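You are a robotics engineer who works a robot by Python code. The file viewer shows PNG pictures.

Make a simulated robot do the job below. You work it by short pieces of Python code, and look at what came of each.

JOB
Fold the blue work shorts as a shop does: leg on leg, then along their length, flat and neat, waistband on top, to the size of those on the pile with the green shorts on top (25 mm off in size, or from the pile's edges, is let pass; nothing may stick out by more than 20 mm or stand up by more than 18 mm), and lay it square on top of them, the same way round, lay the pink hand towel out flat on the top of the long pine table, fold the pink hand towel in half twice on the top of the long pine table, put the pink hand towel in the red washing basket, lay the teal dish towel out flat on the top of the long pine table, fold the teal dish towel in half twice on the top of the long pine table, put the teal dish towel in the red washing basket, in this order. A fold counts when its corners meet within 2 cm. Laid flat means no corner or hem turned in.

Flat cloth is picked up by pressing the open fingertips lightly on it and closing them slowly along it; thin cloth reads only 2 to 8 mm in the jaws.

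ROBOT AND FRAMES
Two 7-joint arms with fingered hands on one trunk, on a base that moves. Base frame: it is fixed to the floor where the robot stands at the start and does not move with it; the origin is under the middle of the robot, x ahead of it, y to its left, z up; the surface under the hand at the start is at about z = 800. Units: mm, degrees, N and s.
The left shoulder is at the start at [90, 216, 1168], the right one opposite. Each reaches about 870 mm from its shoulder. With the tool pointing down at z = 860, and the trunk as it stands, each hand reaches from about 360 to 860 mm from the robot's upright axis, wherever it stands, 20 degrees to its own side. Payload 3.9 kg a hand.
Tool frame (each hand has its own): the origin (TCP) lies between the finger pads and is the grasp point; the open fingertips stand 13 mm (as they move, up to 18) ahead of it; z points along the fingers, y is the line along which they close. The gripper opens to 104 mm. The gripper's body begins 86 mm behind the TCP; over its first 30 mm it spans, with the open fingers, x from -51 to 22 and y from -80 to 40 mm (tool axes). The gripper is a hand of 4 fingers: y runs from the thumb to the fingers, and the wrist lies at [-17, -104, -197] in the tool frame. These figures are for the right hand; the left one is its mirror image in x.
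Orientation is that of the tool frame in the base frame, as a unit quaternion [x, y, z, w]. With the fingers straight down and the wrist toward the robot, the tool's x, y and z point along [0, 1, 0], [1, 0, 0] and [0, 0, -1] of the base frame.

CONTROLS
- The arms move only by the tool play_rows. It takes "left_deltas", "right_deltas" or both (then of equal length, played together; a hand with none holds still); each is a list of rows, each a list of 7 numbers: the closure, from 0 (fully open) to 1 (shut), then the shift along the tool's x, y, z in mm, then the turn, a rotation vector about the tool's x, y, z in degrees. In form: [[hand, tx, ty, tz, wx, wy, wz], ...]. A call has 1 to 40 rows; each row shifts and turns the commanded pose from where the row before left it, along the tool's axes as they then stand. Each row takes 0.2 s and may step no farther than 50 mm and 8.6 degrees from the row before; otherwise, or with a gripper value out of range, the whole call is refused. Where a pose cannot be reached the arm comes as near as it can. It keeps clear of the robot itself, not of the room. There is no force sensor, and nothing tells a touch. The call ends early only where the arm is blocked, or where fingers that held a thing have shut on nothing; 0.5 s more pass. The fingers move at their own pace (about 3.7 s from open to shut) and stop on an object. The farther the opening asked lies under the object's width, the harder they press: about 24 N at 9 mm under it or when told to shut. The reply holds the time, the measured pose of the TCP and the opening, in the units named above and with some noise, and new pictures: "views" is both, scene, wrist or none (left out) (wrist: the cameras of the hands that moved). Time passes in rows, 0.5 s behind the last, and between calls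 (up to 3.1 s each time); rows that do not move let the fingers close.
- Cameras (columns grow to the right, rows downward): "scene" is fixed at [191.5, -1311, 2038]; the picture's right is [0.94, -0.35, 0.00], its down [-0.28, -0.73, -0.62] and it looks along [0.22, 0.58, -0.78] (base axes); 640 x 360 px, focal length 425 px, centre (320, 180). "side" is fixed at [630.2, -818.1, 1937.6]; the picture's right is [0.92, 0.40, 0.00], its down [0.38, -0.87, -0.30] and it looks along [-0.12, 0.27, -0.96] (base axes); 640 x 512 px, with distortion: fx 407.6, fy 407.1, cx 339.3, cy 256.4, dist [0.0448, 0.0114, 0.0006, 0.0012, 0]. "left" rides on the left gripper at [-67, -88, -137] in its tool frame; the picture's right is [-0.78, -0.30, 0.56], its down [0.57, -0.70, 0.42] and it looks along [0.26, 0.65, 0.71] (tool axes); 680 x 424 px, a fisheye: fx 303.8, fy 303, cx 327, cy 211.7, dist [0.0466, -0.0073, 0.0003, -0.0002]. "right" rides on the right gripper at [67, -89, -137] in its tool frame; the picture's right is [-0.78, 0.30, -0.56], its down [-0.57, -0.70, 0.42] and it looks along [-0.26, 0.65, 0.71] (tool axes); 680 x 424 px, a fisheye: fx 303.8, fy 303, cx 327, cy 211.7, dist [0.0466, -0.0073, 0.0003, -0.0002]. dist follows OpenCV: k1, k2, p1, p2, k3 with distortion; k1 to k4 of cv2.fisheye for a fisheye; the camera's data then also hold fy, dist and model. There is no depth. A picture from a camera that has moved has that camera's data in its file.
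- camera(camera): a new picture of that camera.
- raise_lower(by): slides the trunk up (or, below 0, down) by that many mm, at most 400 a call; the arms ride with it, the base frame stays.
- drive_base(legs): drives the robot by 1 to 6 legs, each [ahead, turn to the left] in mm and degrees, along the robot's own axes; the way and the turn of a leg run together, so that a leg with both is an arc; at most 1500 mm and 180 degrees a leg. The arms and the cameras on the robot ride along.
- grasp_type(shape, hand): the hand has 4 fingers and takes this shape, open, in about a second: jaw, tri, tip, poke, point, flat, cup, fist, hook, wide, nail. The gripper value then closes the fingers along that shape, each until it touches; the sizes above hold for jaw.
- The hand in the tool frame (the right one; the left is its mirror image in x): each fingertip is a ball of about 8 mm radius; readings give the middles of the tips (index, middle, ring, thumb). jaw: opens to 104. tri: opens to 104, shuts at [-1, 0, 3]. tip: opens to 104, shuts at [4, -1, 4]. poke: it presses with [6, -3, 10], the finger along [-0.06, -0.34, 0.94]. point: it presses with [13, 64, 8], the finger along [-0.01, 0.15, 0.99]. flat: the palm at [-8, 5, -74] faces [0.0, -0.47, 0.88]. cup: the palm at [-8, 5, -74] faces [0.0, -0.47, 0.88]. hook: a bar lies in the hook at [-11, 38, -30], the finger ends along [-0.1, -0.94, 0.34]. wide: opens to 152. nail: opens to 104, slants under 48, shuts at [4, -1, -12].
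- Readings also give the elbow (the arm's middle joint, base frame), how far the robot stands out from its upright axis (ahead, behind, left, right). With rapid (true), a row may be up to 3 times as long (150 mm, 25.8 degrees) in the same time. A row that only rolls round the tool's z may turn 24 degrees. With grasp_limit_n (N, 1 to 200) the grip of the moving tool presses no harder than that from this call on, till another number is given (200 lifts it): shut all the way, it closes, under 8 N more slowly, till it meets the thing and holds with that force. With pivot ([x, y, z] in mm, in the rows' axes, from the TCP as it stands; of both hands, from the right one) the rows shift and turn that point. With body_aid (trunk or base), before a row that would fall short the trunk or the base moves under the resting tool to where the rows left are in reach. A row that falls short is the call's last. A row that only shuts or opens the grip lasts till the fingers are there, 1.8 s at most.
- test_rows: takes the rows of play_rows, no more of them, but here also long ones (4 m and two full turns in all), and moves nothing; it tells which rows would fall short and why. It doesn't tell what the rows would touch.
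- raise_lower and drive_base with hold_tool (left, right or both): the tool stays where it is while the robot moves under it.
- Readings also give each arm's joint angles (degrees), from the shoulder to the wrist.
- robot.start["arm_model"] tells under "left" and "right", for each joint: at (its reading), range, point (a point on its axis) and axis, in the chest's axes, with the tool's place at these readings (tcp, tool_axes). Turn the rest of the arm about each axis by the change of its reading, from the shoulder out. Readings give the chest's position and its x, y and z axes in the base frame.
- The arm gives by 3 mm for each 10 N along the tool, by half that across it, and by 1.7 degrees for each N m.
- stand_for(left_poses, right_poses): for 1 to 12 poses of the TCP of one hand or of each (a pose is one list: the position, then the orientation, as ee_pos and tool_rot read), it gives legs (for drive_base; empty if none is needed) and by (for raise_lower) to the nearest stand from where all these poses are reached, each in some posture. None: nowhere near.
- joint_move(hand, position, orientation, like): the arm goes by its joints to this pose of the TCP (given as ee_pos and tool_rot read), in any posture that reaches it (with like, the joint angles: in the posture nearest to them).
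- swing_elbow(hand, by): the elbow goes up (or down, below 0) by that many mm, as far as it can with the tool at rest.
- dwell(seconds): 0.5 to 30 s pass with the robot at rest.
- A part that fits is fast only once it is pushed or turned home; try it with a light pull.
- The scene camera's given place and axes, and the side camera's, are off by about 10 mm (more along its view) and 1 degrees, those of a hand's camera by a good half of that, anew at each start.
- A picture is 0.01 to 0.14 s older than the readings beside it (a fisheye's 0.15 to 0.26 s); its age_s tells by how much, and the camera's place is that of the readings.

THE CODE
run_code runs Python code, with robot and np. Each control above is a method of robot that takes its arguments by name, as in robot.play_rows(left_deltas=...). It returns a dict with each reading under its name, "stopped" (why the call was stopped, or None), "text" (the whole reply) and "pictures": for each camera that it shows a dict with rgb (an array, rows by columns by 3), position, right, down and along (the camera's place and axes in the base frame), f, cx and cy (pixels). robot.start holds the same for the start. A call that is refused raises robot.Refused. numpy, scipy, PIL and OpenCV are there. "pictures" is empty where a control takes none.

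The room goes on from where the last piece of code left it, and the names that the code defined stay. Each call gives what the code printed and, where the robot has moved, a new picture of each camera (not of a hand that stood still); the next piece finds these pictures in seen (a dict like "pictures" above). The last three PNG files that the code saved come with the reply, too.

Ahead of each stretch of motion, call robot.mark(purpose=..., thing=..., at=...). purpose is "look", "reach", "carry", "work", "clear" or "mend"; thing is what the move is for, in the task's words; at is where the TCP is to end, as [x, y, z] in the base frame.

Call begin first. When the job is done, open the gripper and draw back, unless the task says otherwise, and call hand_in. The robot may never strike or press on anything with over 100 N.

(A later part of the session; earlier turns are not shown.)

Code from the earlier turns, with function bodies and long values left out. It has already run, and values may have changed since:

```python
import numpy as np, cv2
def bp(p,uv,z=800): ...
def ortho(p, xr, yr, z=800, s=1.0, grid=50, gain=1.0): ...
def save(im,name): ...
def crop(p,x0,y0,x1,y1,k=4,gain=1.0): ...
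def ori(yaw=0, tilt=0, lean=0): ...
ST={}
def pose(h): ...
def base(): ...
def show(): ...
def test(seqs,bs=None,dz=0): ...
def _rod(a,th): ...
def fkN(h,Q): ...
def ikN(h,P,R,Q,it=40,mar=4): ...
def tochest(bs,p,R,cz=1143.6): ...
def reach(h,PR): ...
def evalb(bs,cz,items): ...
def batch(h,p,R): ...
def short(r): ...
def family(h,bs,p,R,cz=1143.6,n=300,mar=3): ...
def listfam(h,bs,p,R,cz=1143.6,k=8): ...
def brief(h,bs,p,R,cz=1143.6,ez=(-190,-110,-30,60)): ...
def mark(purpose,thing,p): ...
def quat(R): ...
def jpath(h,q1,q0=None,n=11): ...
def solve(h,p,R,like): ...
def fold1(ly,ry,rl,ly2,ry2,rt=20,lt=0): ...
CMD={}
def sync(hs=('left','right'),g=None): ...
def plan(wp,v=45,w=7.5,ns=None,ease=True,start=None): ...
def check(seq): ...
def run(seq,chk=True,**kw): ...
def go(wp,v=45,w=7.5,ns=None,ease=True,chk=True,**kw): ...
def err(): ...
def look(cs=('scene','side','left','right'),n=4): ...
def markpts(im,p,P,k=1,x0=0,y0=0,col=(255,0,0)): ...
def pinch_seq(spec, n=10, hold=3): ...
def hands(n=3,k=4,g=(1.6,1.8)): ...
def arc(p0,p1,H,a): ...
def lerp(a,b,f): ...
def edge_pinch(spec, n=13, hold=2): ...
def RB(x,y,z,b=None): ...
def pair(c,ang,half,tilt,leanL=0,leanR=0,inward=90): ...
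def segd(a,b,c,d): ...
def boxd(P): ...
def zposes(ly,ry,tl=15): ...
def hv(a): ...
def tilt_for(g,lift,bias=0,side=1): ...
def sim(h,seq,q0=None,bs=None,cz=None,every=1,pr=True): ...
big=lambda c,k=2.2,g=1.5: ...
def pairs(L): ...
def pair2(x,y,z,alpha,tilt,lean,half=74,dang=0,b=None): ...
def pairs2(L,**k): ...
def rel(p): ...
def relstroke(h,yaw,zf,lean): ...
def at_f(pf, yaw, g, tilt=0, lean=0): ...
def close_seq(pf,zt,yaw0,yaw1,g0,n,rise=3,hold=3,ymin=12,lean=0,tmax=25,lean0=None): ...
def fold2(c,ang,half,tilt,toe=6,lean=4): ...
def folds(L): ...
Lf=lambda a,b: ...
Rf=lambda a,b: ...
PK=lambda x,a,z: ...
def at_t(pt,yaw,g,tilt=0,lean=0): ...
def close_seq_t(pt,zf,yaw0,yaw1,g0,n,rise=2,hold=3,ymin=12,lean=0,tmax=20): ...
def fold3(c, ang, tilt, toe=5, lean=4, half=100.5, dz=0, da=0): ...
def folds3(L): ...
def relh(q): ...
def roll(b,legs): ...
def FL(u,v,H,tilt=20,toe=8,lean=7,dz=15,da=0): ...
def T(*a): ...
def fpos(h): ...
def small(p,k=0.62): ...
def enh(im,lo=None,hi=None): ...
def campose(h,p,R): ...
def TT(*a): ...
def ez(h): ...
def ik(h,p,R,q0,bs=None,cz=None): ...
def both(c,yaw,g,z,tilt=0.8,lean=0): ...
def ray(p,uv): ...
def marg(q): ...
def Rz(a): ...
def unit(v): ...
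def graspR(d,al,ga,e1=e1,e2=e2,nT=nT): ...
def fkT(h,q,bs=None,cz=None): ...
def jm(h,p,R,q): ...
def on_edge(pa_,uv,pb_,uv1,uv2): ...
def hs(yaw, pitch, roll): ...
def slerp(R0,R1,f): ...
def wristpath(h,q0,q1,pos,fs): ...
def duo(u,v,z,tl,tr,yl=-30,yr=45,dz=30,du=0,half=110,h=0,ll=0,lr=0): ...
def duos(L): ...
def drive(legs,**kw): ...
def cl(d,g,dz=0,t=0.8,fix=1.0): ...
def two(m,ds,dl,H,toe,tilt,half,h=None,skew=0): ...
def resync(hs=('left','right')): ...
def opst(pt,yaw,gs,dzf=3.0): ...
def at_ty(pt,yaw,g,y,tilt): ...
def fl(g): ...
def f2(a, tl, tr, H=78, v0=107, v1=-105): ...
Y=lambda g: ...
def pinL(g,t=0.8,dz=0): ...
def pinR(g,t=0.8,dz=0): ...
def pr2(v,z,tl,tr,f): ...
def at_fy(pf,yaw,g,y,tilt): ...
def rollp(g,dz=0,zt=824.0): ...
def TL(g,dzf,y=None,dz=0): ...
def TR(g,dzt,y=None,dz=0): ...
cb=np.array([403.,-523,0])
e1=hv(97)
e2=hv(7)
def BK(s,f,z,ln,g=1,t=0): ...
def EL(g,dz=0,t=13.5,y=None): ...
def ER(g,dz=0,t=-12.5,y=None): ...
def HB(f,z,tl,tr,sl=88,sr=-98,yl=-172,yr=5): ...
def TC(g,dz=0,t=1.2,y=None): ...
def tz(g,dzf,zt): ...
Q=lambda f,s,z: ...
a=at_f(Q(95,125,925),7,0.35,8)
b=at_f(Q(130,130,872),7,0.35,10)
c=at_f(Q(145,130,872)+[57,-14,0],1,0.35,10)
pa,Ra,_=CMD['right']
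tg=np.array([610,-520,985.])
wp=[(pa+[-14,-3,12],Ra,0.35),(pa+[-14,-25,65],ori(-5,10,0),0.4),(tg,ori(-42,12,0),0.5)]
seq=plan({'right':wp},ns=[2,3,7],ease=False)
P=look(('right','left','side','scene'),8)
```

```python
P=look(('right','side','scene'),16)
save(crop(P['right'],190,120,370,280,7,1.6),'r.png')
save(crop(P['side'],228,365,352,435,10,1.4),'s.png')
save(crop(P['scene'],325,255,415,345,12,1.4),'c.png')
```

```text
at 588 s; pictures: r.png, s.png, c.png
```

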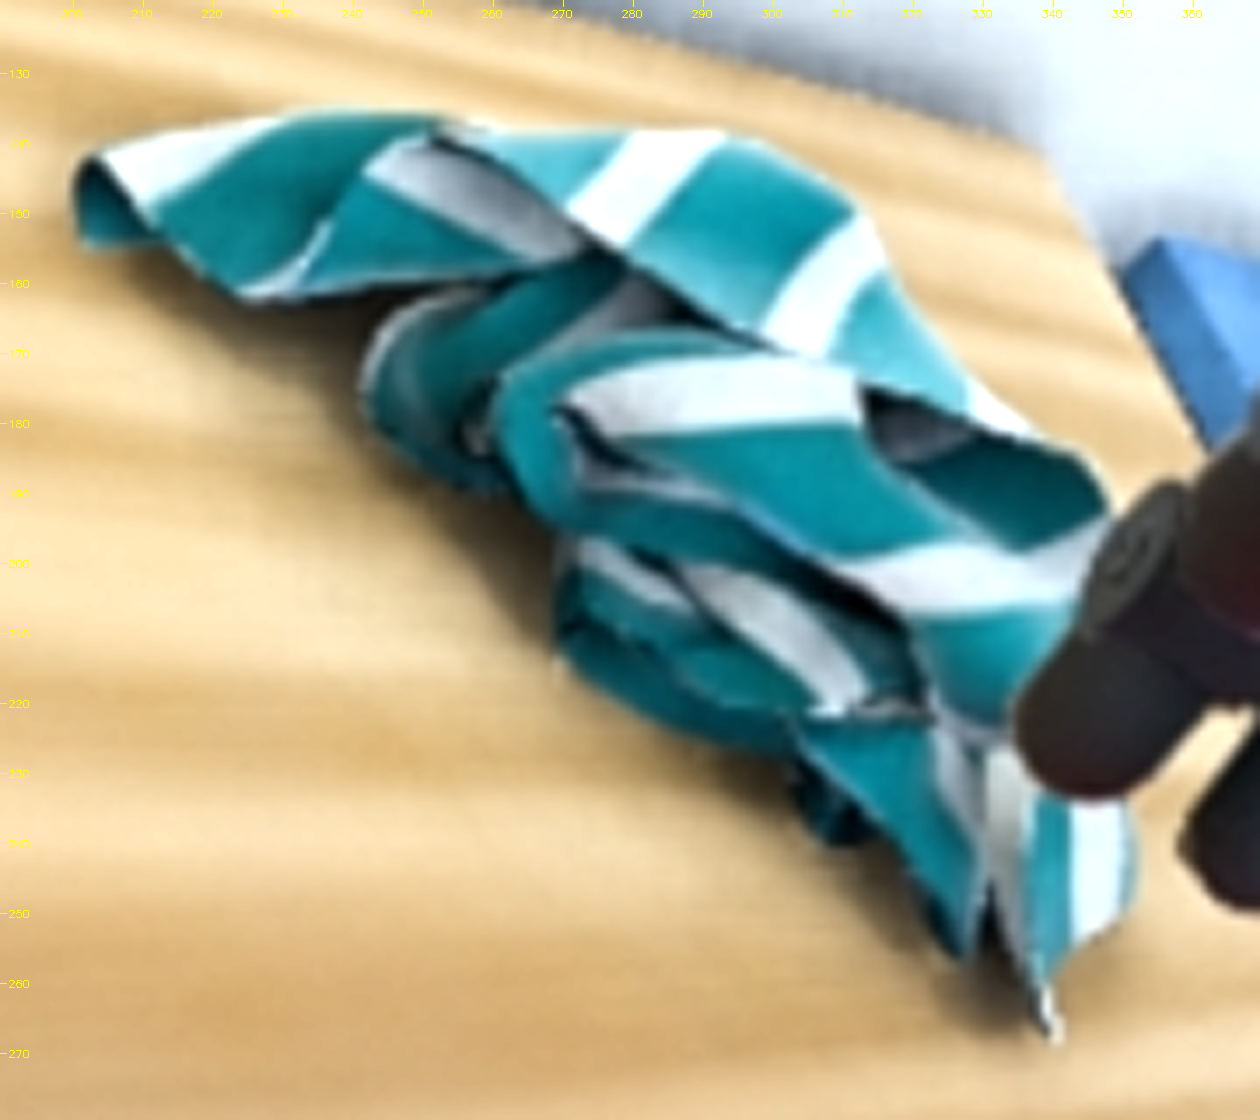

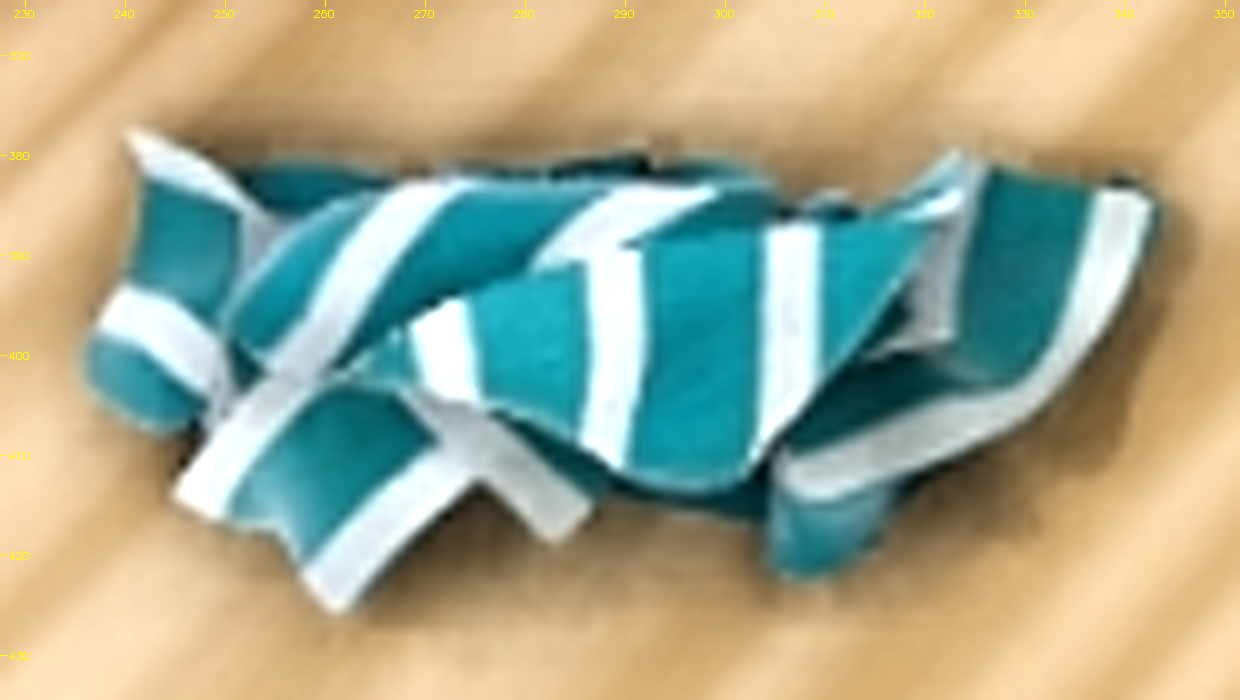

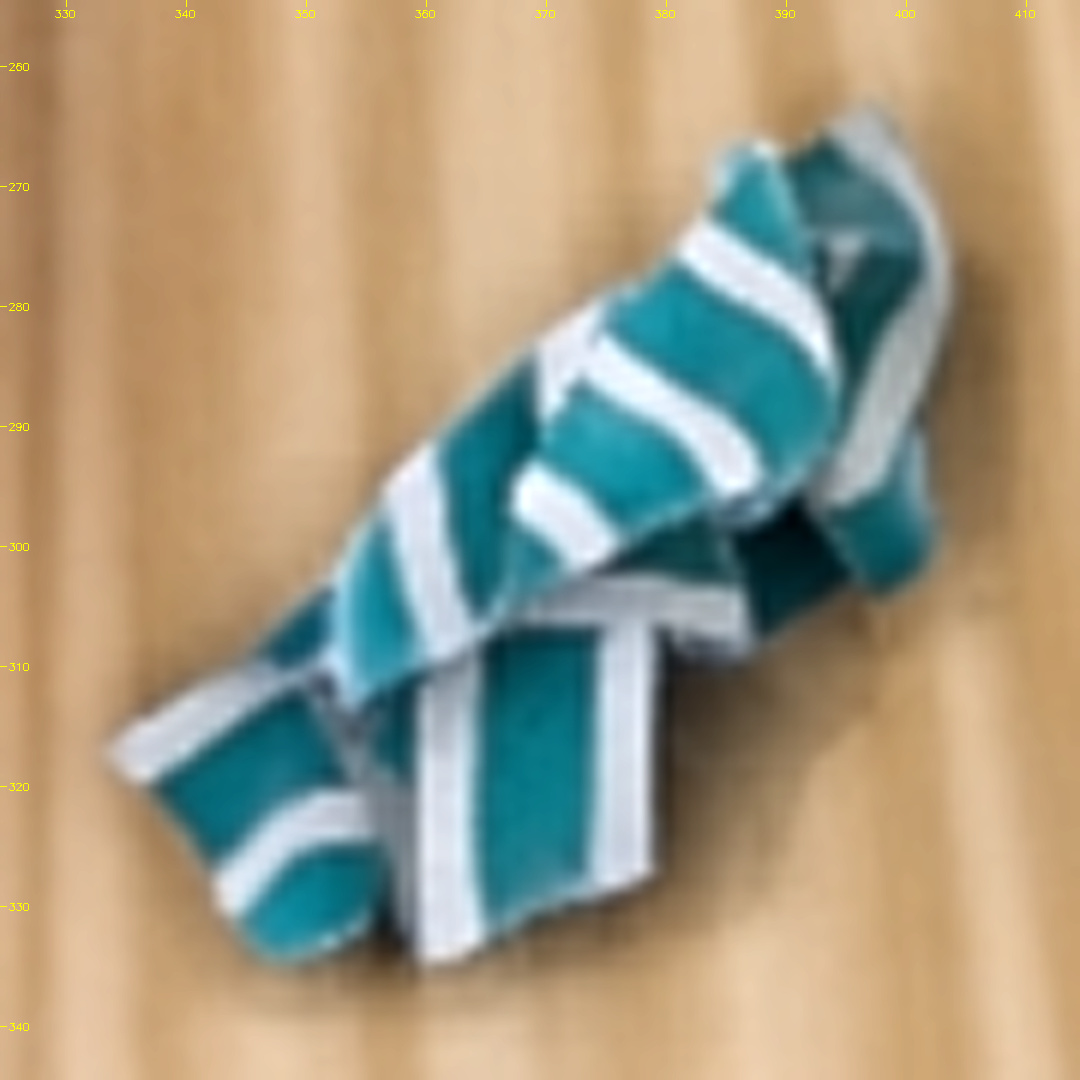

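```python
print('A tip',T(('right',(340.5,268)),('side',(240,377.5)),('scene',(333,317.5))))
print('A stripe1 inner end',T(('right',(338,259)),('side',(242,382)),('scene',(336.5,320))))
print('A stripe2 edge',T(('right',(343,256)),('side',(240.5,393)),('scene',(342.3,327.5))))
print('A stripe2 edge b',T(('right',(349,250)),('side',(237.5,397.5)),('scene',(344.5,331))))
print('A white edge in',T(('right',(331,227)),('side',(255,386)),('scene',(347,309.5))))
print('C',T(('side',(261.5,425.5)),('scene',(379.5,327))))
print('C2',T(('side',(245,413.7)),('scene',(359.5,335))))
print('D',T(('side',(283,419)),('scene',(387,308.5))),T(('side',(286.5,415.5)),('scene',(386,303.5))))
print('top tip',T(('right',(253,138)),('side',(323,385)),('scene',(388,266))))
print('top stripe',T(('right',(270.5,149)),('side',(309.5,387)),('scene',(383.5,272.5))))
print('top stripe2',T(('right',(298,166)),('side',(291.5,389.5)),('scene',(374.5,282))))
print('left end',T(('right',(204,142)),('side',(342.5,384.5)),('scene',(397,263))))
print('left end2',T(('right',(224,161)),('side',(325,380.5))))
```

```text
A tip (array([ 673., -726.,  810.]), array([2.7, 1.9, 1.2]))
A stripe1 inner end (array([ 686., -731.,  808.]), array([5.7, 1.9, 3.9]))
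A stripe2 edge (array([ 699., -754.,  800.]), array([0.5, 1.4, 1.1]))
A stripe2 edge b (array([ 704., -766.,  807.]), array([0.9, 0.9, 0.2]))
A white edge in (array([ 721., -711.,  838.]), array([8.8, 0.7, 8.4]))
C (array([ 802., -766.,  836.]), array([1.3, 1.3]))
C2 (array([ 747., -779.,  810.]), array([0.4, 0.4]))
D (array([ 830., -717.,  846.]), array([0.5, 0.5])) (array([ 830., -704.,  851.]), array([2., 2.]))
top tip (array([ 847., -592.,  874.]), array([2. , 3.9, 3. ]))
top stripe (array([ 828., -616.,  877.]), array([1.1, 0.2, 1. ]))
top stripe2 (array([ 799., -649.,  881.]), array([2.1, 1.5, 2.3]))
left end (array([ 886., -555.,  818.]), array([2. , 0.9, 1.1]))
left end2 (array([ 847., -577.,  824.]), array([2.9, 2.9]))
at 588 s; pictures: none, as the robot has not moved
```

```python
print([ (j['range']) for j in robot.start['arm_model']['right']['joints']] if 'joints' in robot.start['arm_model']['right'] else robot.start['arm_model']['right'])
def basepath(b,legs,n=10):
    x,y,a=b; out=[]
    for d,t in legs:
        for k in range(n):
            am=np.radians(a+t/n/2); x+=d/n*np.cos(am); y+=d/n*np.sin(am); a+=t/n; out.append(np.array([x,y,a]))
    return out
def simdrive(h,pose_,legs,q0,b=None,pr=True):
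    q=q0
    for i,bb in enumerate(basepath(base() if b is None else b,legs)):
        o=sim(h,[pose_],q0=q,bs=bb,pr=False); q=o[-1][0]
        sh=np.r_[bb[:2],0]+Rz(bb[2])@[90,216 if h=='left' else -216,0]+[0,0,ST['chest position'][2]]
        if pr and i%2: print(bb.round(),'e %.1f'%o[-1][1],q.round().astype(int).tolist(),'el',o[-1][2].round(),'d',np.linalg.norm(o[-1][3]-sh).round())
    return q,bb
pre=(np.array([705,-610,965.]),ori(-25,28,0),0.5)
seq=plan({'right':[pre]},ns=[6],ease=False)
o=sim('right',seq['right'],every=2); q=o[-1][0]
q,bb=simdrive('right',pre,[[110,54.2]],q)
gp=(np.array([795,-757,822.]),ori(-8,0,0),0.55)
s2=plan({'right':[(np.array([790,-757,900.]),ori(-8,5,0),0.5),gp]},ns=[6,3],ease=False,start={'right':pre})
o=sim('right',s2['right'],q0=q,bs=bb,every=2)
roll(base(),[[110,54.2]])
```

```text
{'at': [-12.29, 69.14, 48.17, 131.12, 80.14, -96.17, 22.18], 'range': [[-66.0, 170.0], [-23.0, 147.0], [-147.0, 147.0], [2.0, 144.0], [-164.0, 164.0], [-115.0, 115.0], [-172.0, 172.0]], 'point': [[69.8, -153.4, 0.1], [65.4, -222.8, 0.6], [54.1, -303.5, -29.2], [50.6, -501.0, -82.2], [136.1, -486.8, -9.5], [310.1, -456.3, 152.6], [343.2, -456.6, 108.7]], 'axis': [[-0.0001, -0.9553, 0.2957], [-0.9771, 0.0629, 0.2032], [-0.1312, -0.9303, -0.3425], [-0.6164, -0.1941, 0.7631], [0.6711, 0.3774, 0.6381], [0.3002, -0.9253, 0.2316], [0.6018, -0.0047, -0.7987]], 'slides': [False, False, False, False, False, False, False], 'tcp': [414.6, -440.6, -44.0], 'tool_axes': [[0.0015, 1.0, -0.0048], [1.0, -0.0015, -0.0001], [-0.0001, -0.0048, -1.0]]}
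0 [ 626. -535.  982.] e 0.0 [67, 20, -72, 82, 21, -62, 73] el [ 151. -497. 1137.] wr [ 498. -453. 1145.] box 397.0
2 [ 658. -565.  975.] e 0.0 [68, 18, -73, 71, 18, -47, 70] el [ 160. -491. 1136.] wr [ 509. -489. 1124.] box 432.0
4 [ 689. -595.  968.] e 0.0 [69, 13, -74, 56, 15, -31, 68] el [ 179. -476. 1135.] wr [ 523. -527. 1101.] box 471.0
5 [ 705. -610.  965.] e 0.0 [70, 9, -75, 46, 15, -22, 67] el [ 196. -461. 1135.] wr [ 531. -547. 1089.] box 492.0
[147. -84. -43.] e 0.0 [59, 32, -69, 73, 6, -33, 73] el [ 184. -537. 1118.] d 545.0
[165. -97. -33.] e 0.0 [47, 51, -63, 91, 1, -40, 79] el [ 186. -586. 1119.] d 482.0
[ 184. -107.  -22.] e 0.0 [32, 69, -55, 106, -3, -43, 89] el [ 196. -620. 1146.] d 424.0
[ 205. -113.  -11.] e 0.0 [11, 91, -44, 116, -11, -42, 109] el [ 221. -636. 1217.] d 372.0
[ 227. -115.    0.] e 0.0 [-13, 123, -42, 121, -29, -43, 157] el [ 327. -594. 1364.] d 334.0
0 [ 727. -649.  962.] e 0.0 [-12, 120, -40, 109, -34, -29, 159] el [ 324. -600. 1352.] wr [ 558. -597. 1099.] box 409.0
2 [ 762. -714.  944.] e 0.0 [-2, 103, -37, 85, -43, 0, 153] el [ 318. -624. 1278.] wr [ 609. -684. 1103.] box 510.0
4 [ 785. -752.  916.] e 0.0 [13, 88, -41, 63, -49, 22, 142] el [ 349. -624. 1209.] wr [ 651. -742. 1094.] box 581.0
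6 [ 793. -757.  880.] e 0.0 [22, 79, -46, 49, -52, 31, 137] el [ 383. -612. 1175.] wr [ 676. -758. 1070.] box 607.0
8 [ 795. -757.  822.] e 0.0 [27, 69, -49, 35, -53, 34, 132] el [ 414. -590. 1137.] wr [ 689. -759. 1019.] box 617.0
[ 227.2 -115.5    0. ] column u 179
at 588 s; pictures: none, as the robot has not moved
```

```python
roll(base(),[[135,54.2]])
mark('reach','teal dish towel',np.array([790,-757,900.]))
r=drive([[135,54.2]]); show()
print({h:CMD[h][0].round() for h in CMD})
```

```text
[ 248.6 -126.4    0. ] column u 201
t 591.2 stopped None base [ 246.2 -129.7   -0.3] chest z 1229.3
left [725.  151.4 974.9] ypr [-46.    0.    0.1] gap 49.9 q [52.0, 106.0, -68.0, 132.0, 98.0, -30.0, -9.0] elb [ 369.  372. 1310.]
   tips [[-11.0, 33.9, 4.8], [11.3, 34.6, 4.2], [31.6, 34.5, -0.1], [0.4, -34.5, 3.6]]
right [892.1  -8.7 987. ] ypr [12.5 12.  -0.2] gap 52.5 q [67.0, 21.0, -71.0, 87.0, 23.0, -69.0, 74.0] elb [ 605. -370. 1137.]
   tips [[9.6, 34.4, 3.5], [-10.6, 34.0, 3.3], [-31.8, 33.7, -0.6], [-0.3, -35.2, 2.5]]
{'left': array([725., 149., 975.]), 'right': array([893., -11., 985.])}
at 591 s; pictures: scene, right, left, side
```

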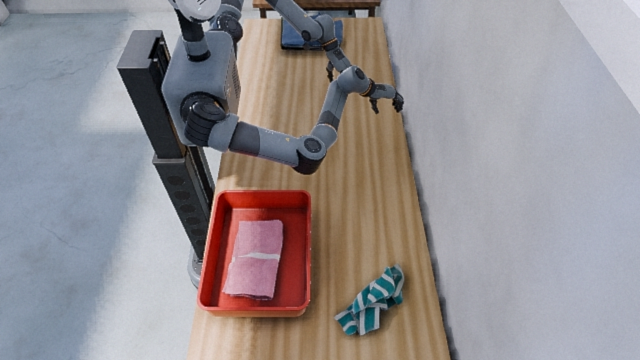

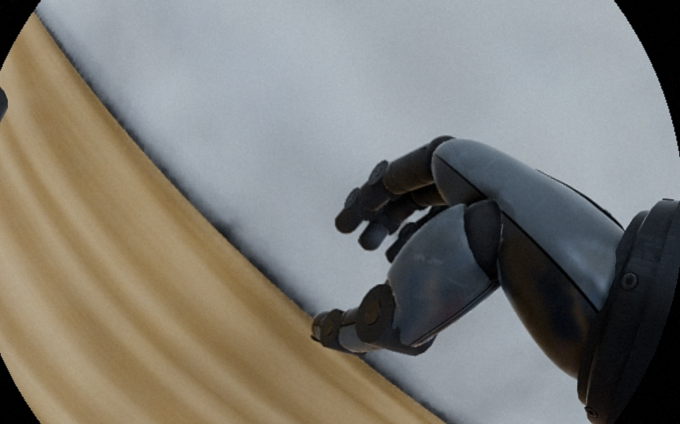

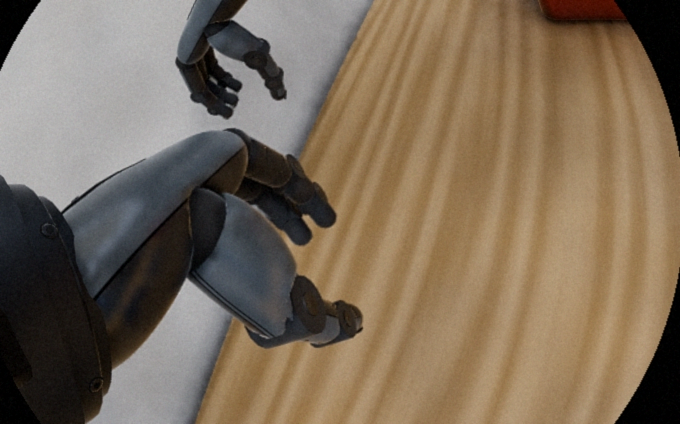

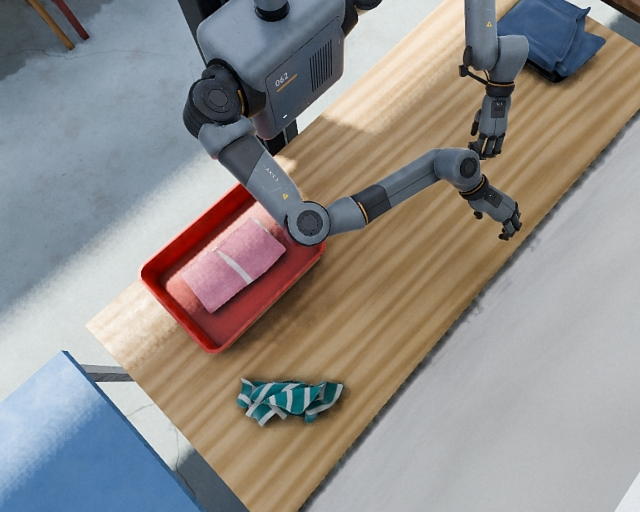

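```python
pre=(np.array([788,-758,905.]),ori(-8,5,0),0.45)
seq=plan({'right':[(np.array([860,-400,985.]),ori(2,10,0),0.5),(np.array([800,-735,955.]),ori(-8,6,0),0.45),pre]},ns=[9,8,3],ease=False)
o=sim('right',seq['right'],every=2); print(check(seq))
```

```text
0 [891. -51. 985.] e 0.0 [64, 27, -70, 92, 22, -69, 74] el [ 598. -406. 1133.] wr [ 755.  -94. 1156.] box 378.0
2 [ 887. -130.  985.] e 0.0 [58, 39, -67, 103, 23, -69, 72] el [ 575. -471. 1134.] wr [ 750. -169. 1157.] box 374.0
4 [ 880. -209.  985.] e 0.0 [53, 51, -64, 111, 25, -66, 71] el [ 541. -528. 1143.] wr [ 743. -243. 1158.] box 367.0
6 [ 873. -287.  985.] e 0.0 [47, 63, -60, 116, 28, -60, 69] el [ 500. -575. 1161.] wr [ 736. -316. 1159.] box 365.0
8 [ 864. -365.  985.] e 0.0 [42, 75, -56, 118, 32, -53, 67] el [ 456. -609. 1189.] wr [ 727. -389. 1160.] box 376.0
10 [ 854. -446.  984.] e 0.0 [37, 86, -54, 117, 38, -43, 65] el [ 415. -629. 1224.] wr [ 719. -464. 1161.] box 402.0
12 [ 840. -538.  981.] e 0.0 [33, 96, -54, 113, 47, -31, 59] el [ 381. -636. 1261.] wr [ 707. -552. 1159.] box 445.0
14 [ 824. -629.  974.] e 0.0 [32, 102, -57, 106, 62, -22, 45] el [ 365. -636. 1282.] wr [ 694. -637. 1155.] box 497.0
16 [ 810. -701.  965.] e 0.0 [33, 102, -60, 97, 82, -19, 26] el [ 364. -635. 1285.] wr [ 682. -704. 1148.] box 543.0
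18 [ 799. -738.  953.] e 0.0 [33, 101, -60, 91, 92, -20, 15] el [ 367. -636. 1280.] wr [ 673. -738. 1137.] box 567.0
20 [ 791. -755.  924.] e 0.0 [31, 98, -61, 86, 97, -19, 7] el [ 373. -637. 1265.] wr [ 668. -755. 1110.] box 579.0
21 [ 788. -758.  905.] e 0.0 [30, 96, -61, 84, 98, -17, 6] el [ 377. -637. 1255.] wr [ 666. -758. 1092.] box 580.0
None
at 591 s; pictures: scene, side
```

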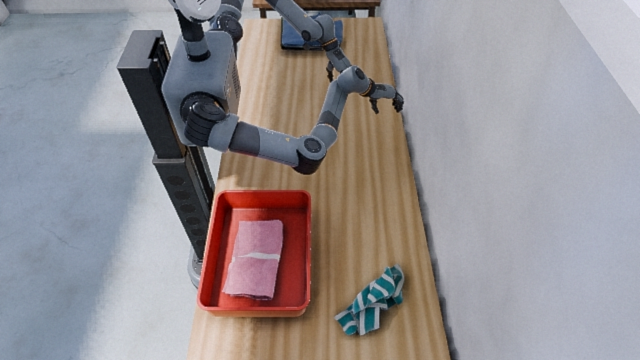

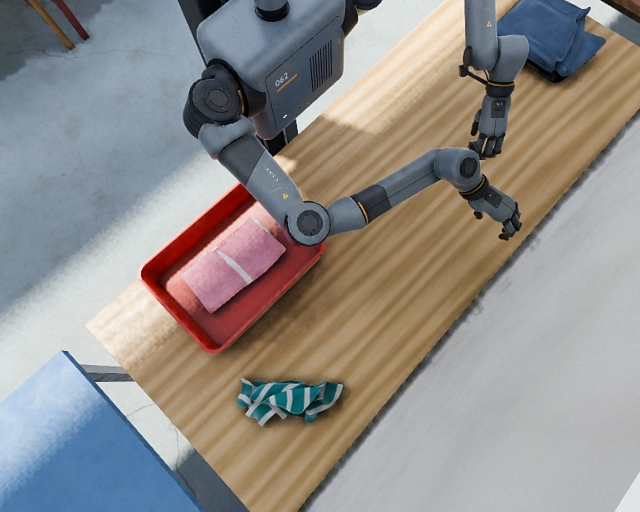

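```python
mark('reach','teal dish towel',pre[0])
r=run(seq); show()
Pp=P; P=look(('right','side','scene'),8)
save(big('right',2.0,1.4),'r.png')
```

```text
t 596.1 stopped None base [ 246.1 -129.7   -0.3] chest z 1229.7
left [724.6 152.1 974.8] ypr [-45.9   0.    0.1] gap 49.9 q [52.0, 106.0, -68.0, 132.0, 98.0, -30.0, -9.0] elb [ 369.  372. 1310.]
   tips [[-11.0, 33.9, 4.8], [11.3, 34.6, 4.2], [31.6, 34.5, -0.1], [0.4, -34.5, 3.6]]
right [ 794.4 -756.9  909.4] ypr [-7.4  5.4 -0.1] gap 55.7 q [31.0, 96.0, -61.0, 83.0, 100.0, -18.0, 3.0] elb [ 381. -634. 1254.]
   tips [[10.3, 35.7, 3.7], [-10.3, 36.1, 4.2], [-33.5, 35.7, -0.7], [-0.2, -37.3, 3.5]]
at 596 s; pictures: scene, right, side, r.png
```

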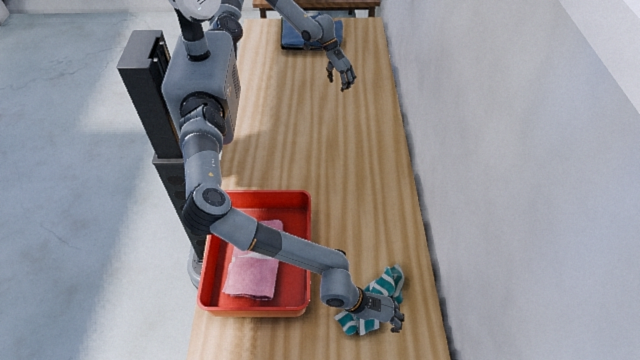

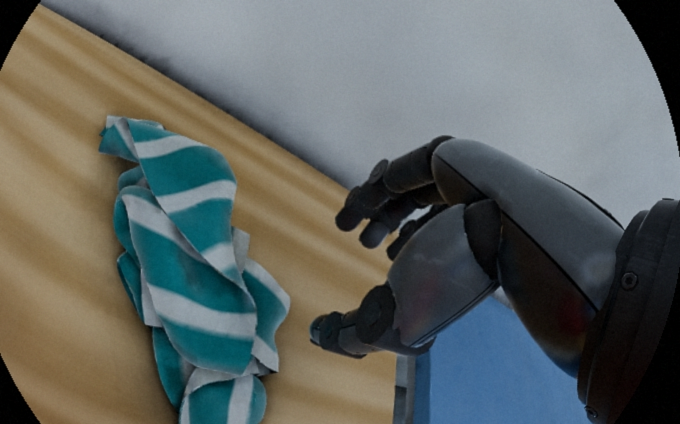

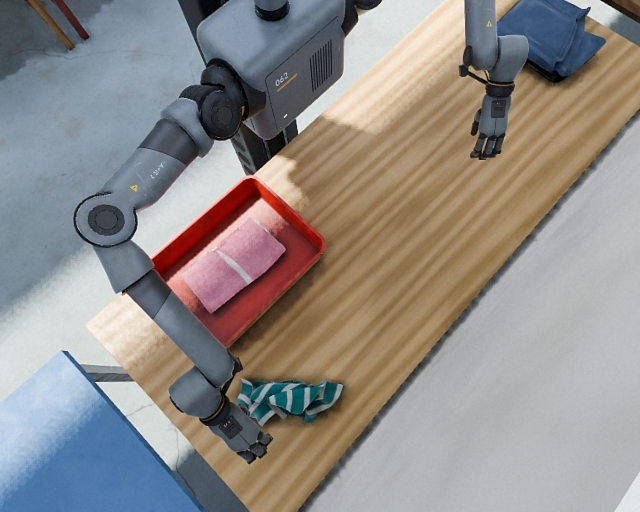

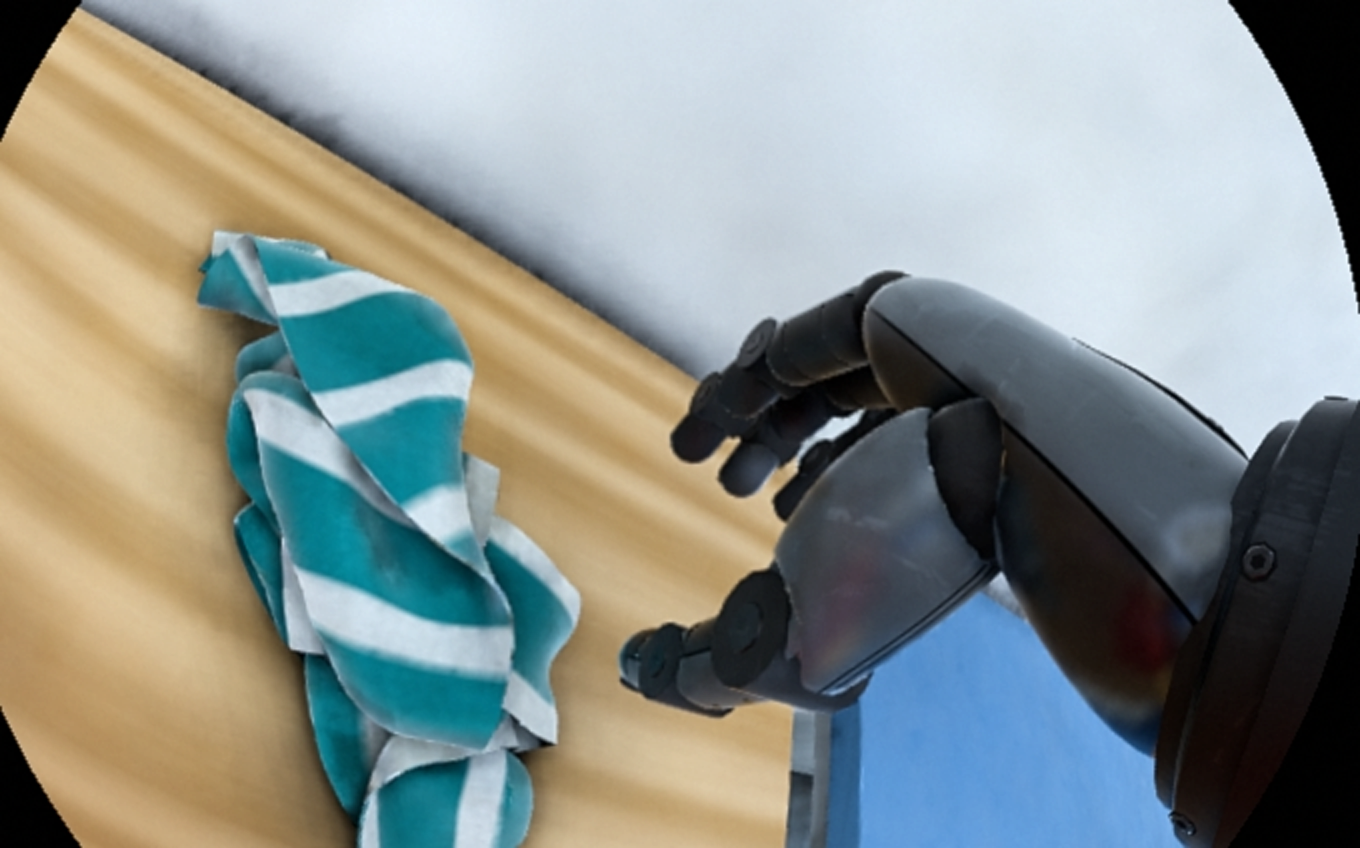

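```python
save(crop(P['right'],200,210,310,400,6,1.9),'r.png')
ps=Pp['side']; pc=Pp['scene']
print('C',TT((P['right'],(289,298)),(ps,(261.5,425.5)),(pc,(379.5,327))))
print('Cb',TT((P['right'],(289,312)),(ps,(257.5,421))))
print('C2',TT((P['right'],(278,372)),(ps,(245,413.7)),(pc,(359.5,335))))
print('D',TT((P['right'],(249,234)),(ps,(283,419)),(pc,(387,308.5))))
print('W',TT((P['right'],(249,258)),(ps,(275.5,412.5))))
save(crop(ps,228,385,300,435,16,1.4),'s.png')
save(crop(pc,330,290,400,345,16,1.4),'c.png')
```

```text
C (array([ 803.2, -763.8,  830.2]), array([3.8, 3.9, 1.1]))
Cb (array([ 787.7, -761.3,  840.6]), array([3.2, 3.2]))
C2 (array([ 748.2, -778.1,  806.6]), array([3.3, 2.5, 1.3]))
D (array([ 831.2, -713.9,  843.9]), array([5. , 3.4, 1.8]))
W (array([ 806.8, -715.1,  856.1]), array([2.4, 2.4]))
at 596 s; pictures: r.png, s.png, c.png
```

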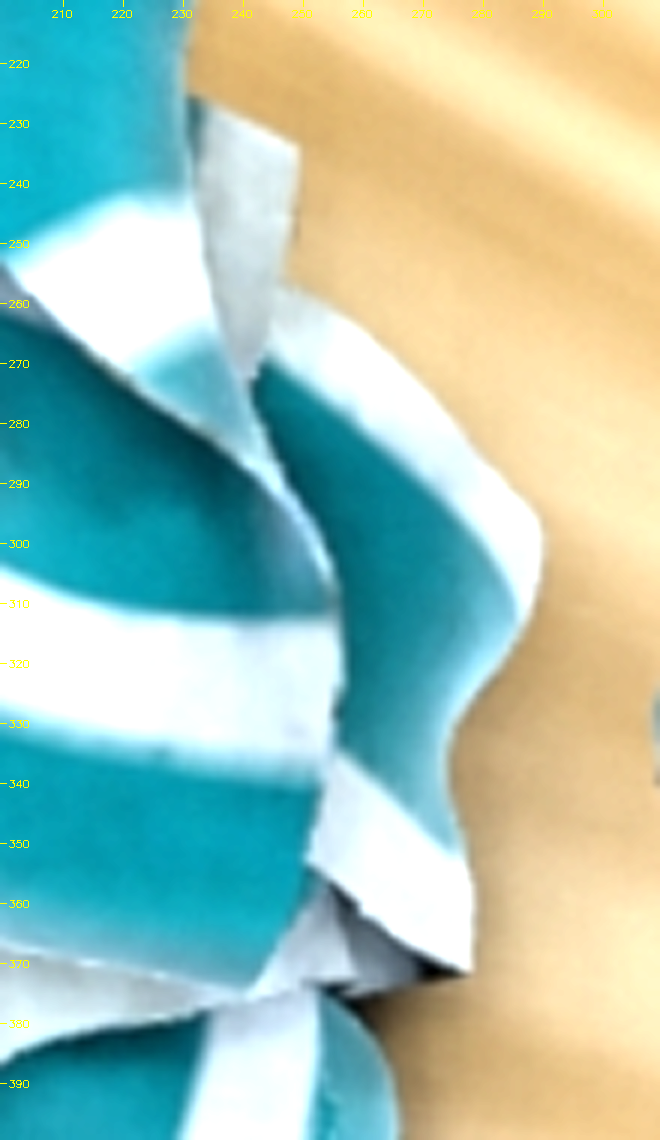

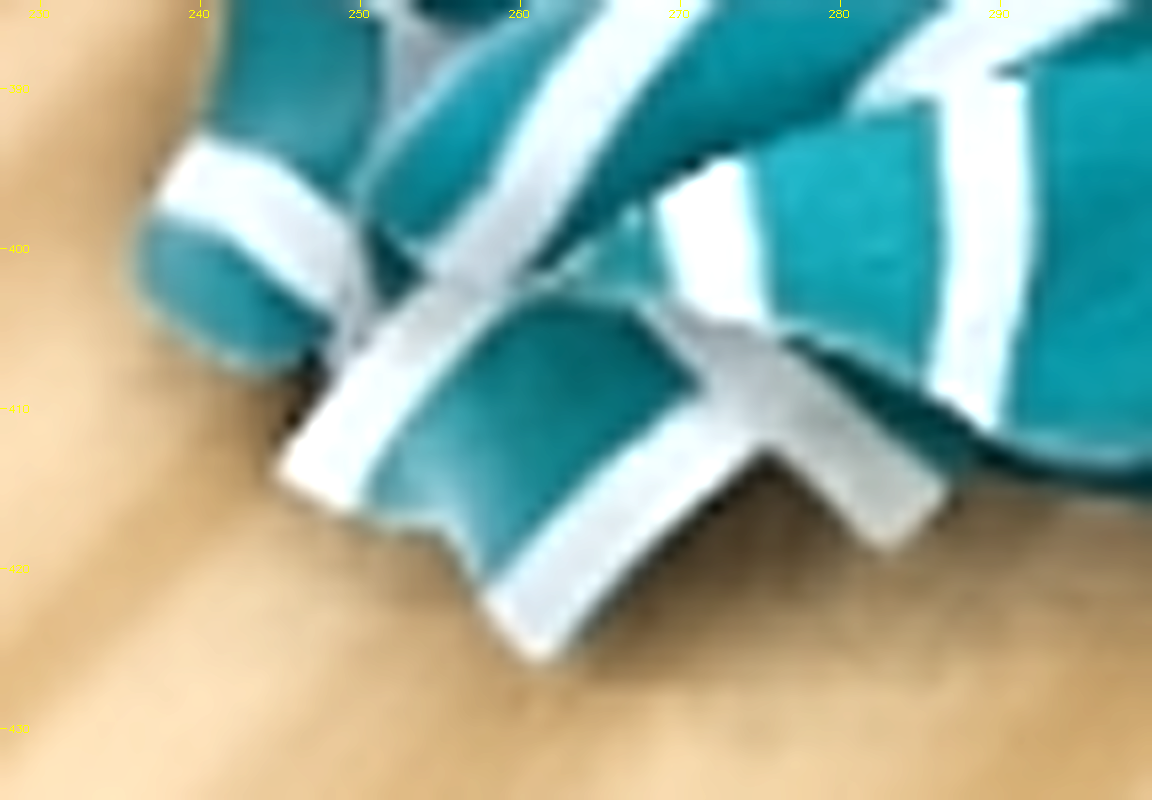

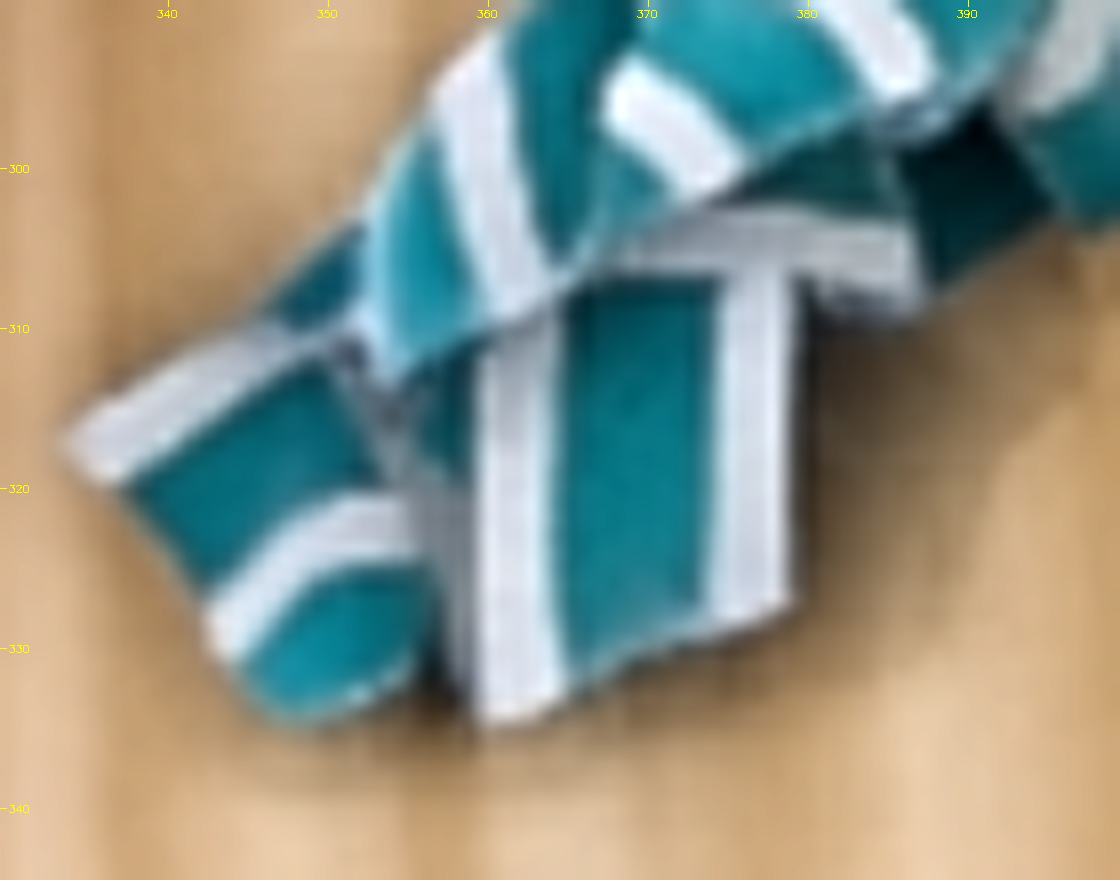

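```python
print(CMD['right'][0],pose('right')[0])
pre=(np.array([690,-729,862.]),ori(-50,12,0),0.58)
seq=plan({'right':[(np.array([725,-745,900.]),ori(-35,10,0),0.55),pre]},ns=[5,3],ease=False)
o=sim('right',seq['right'],every=2); print(check(seq))
o=sim('right',[(np.array([693,-733,815.]),ori(-50,14,0),1)],q0=o[-1][0])
```

```text
[ 788. -758.  905.] [ 794.4 -756.9  909.4]
0 [ 775. -757.  905.] e 0.0 [28, 100, -66, 90, 71, -11, 38] el [ 364. -638. 1267.] wr [ 650. -744. 1089.] box 560.0
2 [ 750. -752.  903.] e 0.0 [4, 102, -48, 94, 25, -13, 91] el [ 338. -640. 1271.] wr [ 624. -713. 1083.] box 520.0
4 [ 725. -745.  900.] e 0.0 [-9, 105, -39, 100, 10, -23, 115] el [ 329. -638. 1286.] wr [ 603. -680. 1075.] box 482.0
6 [ 701. -735.  879.] e 0.0 [-11, 104, -39, 105, 8, -36, 123] el [ 325. -639. 1277.] wr [ 590. -647. 1051.] box 447.0
7 [ 690. -729.  862.] e 0.0 [-11, 100, -39, 106, 8, -43, 125] el [ 321. -642. 1260.] wr [ 585. -630. 1032.] box 430.0
None
0 [ 693. -733.  815.] e 0.0 [-9, 88, -41, 98, -1, -44, 123] el [ 314. -642. 1199.] wr [ 584. -630.  980.] box 435.0
at 596 s; pictures: scene, side
```

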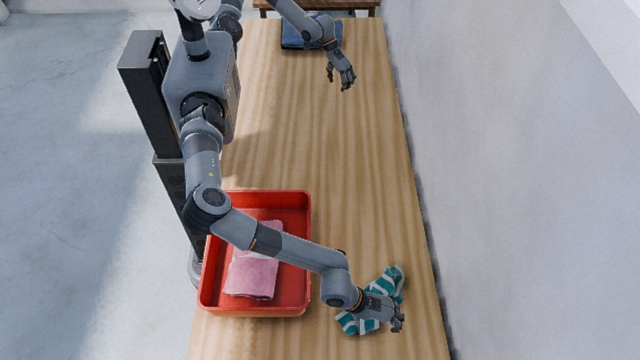

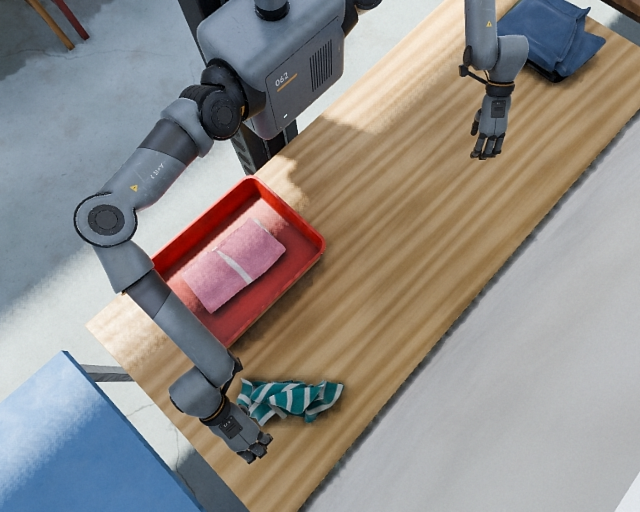

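```python
resync(); p_,R_,g_=CMD['right']; CMD['right']=(np.r_[p_[:2],pose('right')[0][2]-1.5],R_,g_)
pre=(np.array([691,-732,860.]),ori(-60,7,0),0.55)
seq=plan({'right':[(np.array([720,-745,905.]),ori(-42,7,0),0.55),pre]},ns=[6,3],ease=False)
o=sim('right',seq['right'],every=3); print(check(seq))
mark('reach','teal dish towel',pre[0])
r=run(seq); show(); err()
Pq=P; P=look(('right','side','scene'),8)
save(big('right',2.0,1.5),'r.png')
```

```text
0 [ 781. -756.  908.] e 0.0 [30, 99, -66, 89, 75, -13, 34] el [ 368. -638. 1266.] wr [ 657. -744. 1093.] box 564.0
3 [ 743. -750.  907.] e 0.0 [10, 105, -54, 98, 28, -19, 94] el [ 340. -638. 1283.] wr [ 626. -701. 1090.] box 511.0
6 [ 710. -742.  897.] e 0.0 [6, 107, -52, 106, 24, -35, 114] el [ 336. -636. 1294.] wr [ 612. -658. 1080.] box 467.0
8 [ 691. -732.  860.] e 0.0 [6, 100, -53, 107, 24, -49, 121] el [ 339. -641. 1260.] wr [ 613. -630. 1042.] box 443.0
None
t 598.3 stopped None base [ 246.2 -129.7   -0.3] chest z 1229.7
left [724.8 151.8 974.9] ypr [-46.   -0.1   0.1] gap 49.9 q [52.0, 106.0, -68.0, 132.0, 98.0, -30.0, -9.0] elb [ 369.  372. 1310.]
   tips [[-11.0, 33.9, 4.8], [11.3, 34.6, 4.2], [31.6, 34.5, -0.1], [0.4, -34.5, 3.6]]
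right [ 691.4 -732.   861.7] ypr [-60.3   7.1  -0.1] gap 47.0 q [5.0, 101.0, -52.0, 107.0, 24.0, -49.0, 121.0] elb [ 339. -638. 1262.]
   tips [[9.8, 30.6, 3.9], [-11.6, 30.4, 3.7], [-31.6, 31.4, 0.1], [-0.8, -30.9, 2.6]]
left cmd [724.6 152.1 975. ] g 0.50 err [ 0.2 -0.3 -0.1] rot [0.1 0.  0.1] gap 49.9 
    tipsT [[740.4, 119.7, 970.0], [757.0, 134.7, 970.7], [771.5, 148.9, 975.0], [701.1, 176.9, 971.4]] 
    tool [[-11.0, 33.9, 4.8], [11.3, 34.6, 4.2], [31.6, 34.5, -0.1], [0.4, -34.5, 3.6]]
right cmd [ 691. -732.  860.] g 0.55 err [0.4 0.  1.7] rot [-0.1 -0.1  0.3] gap 47.0 
    tipsT [[715.2, -753.9, 861.6], [696.5, -764.3, 861.8], [679.4, -774.7, 865.5], [675.7, -706.0, 855.3]] 
    tool [[9.8, 30.6, 3.9], [-11.6, 30.4, 3.7], [-31.6, 31.4, 0.1], [-0.8, -30.9, 2.6]]
at 598 s; pictures: scene, right, side, r.png
```

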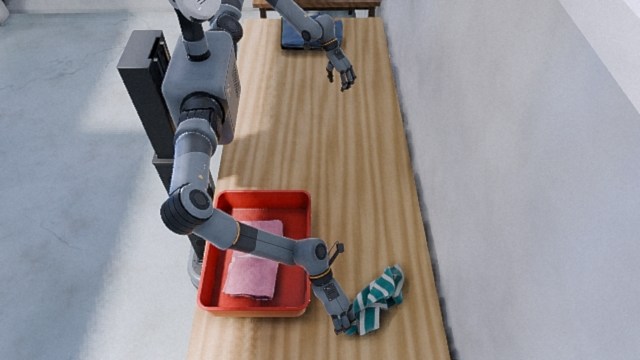

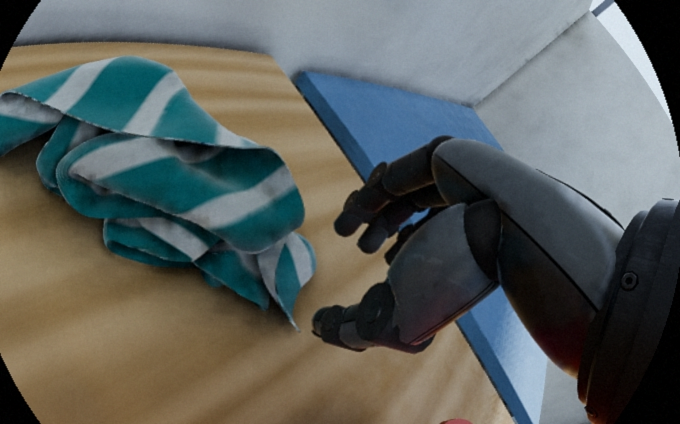

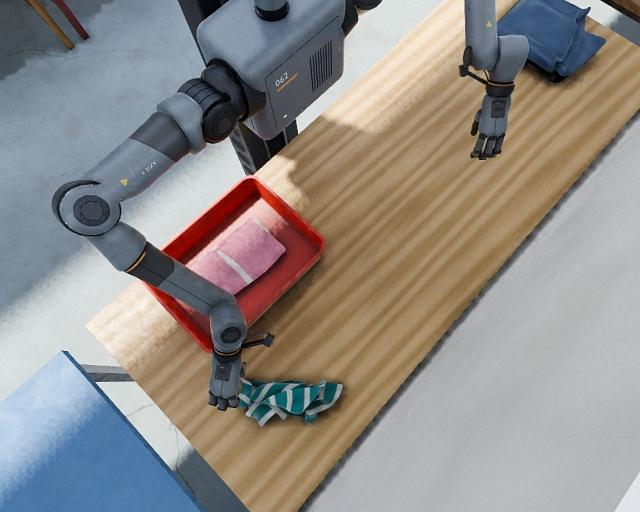

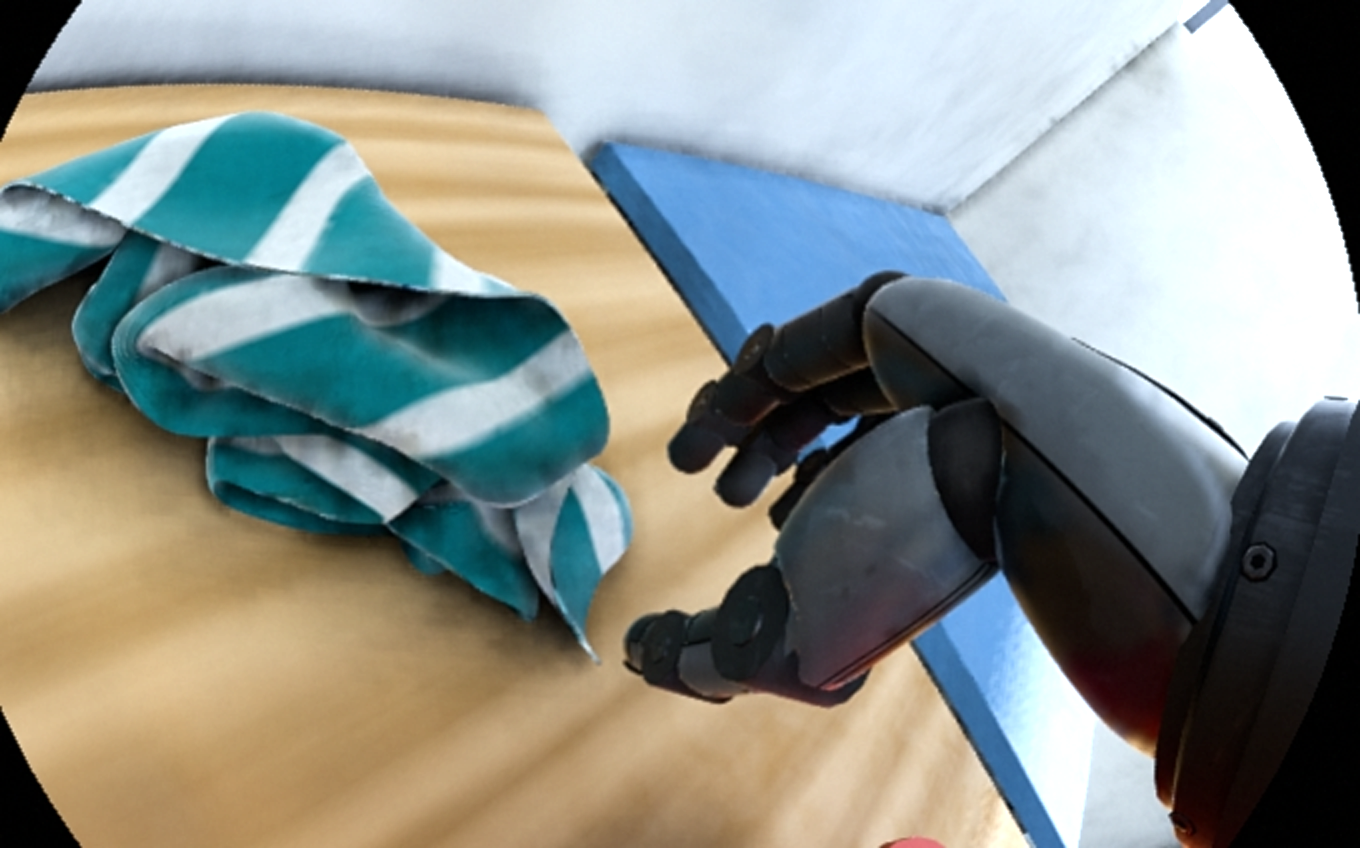

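```python
print('A',TT((P['right'],(300,332.5)),(ps,(240,377.5)),(pc,(333,317.5))), TT((P['right'],(300,332.5)),(Pp['right'],(340.5,268))))
print('lobe',TT((P['right'],(266,309.5)),(Pp['right'],(327,256))),bp(P['right'],(266,309.5),803).round(1))
print('s1',TT((P['right'],(292,313)),(ps,(242,382)),(pc,(336.5,320))))
print('s2',TT((P['right'],(301,287)),(ps,(240.5,393)),(pc,(342.3,327.5))))
print('hem',TT((P['right'],(257,256)),(Pq['right'],(187,387))))
for z in (803,810,818): print(z,bp(P['right'],(300,332.5),z).round(1))
save(crop(P['right'],200,210,350,350,8,1.9),'r.png')
```

```text
A (array([ 671.8, -724.7,  801.9]), array([2.5, 3.9, 1.9])) (array([ 673.8, -714.4,  816. ]), array([1.9, 1.9]))
lobe (array([ 698.7, -707. ,  808.7]), array([1.5, 1.5])) [[ 699.6 -709.   803. ]]
s1 (array([ 683.9, -730.6,  797.6]), array([3.3, 3.1, 1.9]))
s2 (array([ 698.9, -752.8,  795.3]), array([1.5, 2.7, 1.6]))
hem (array([ 722.1, -703.8,  838.7]), array([6.8, 6.8]))
803 [[ 672.9 -721.1  803. ]]
810 [[ 674.1 -716.5  810. ]]
818 [[ 675.4 -711.3  818. ]]
at 598 s; pictures: r.png
```

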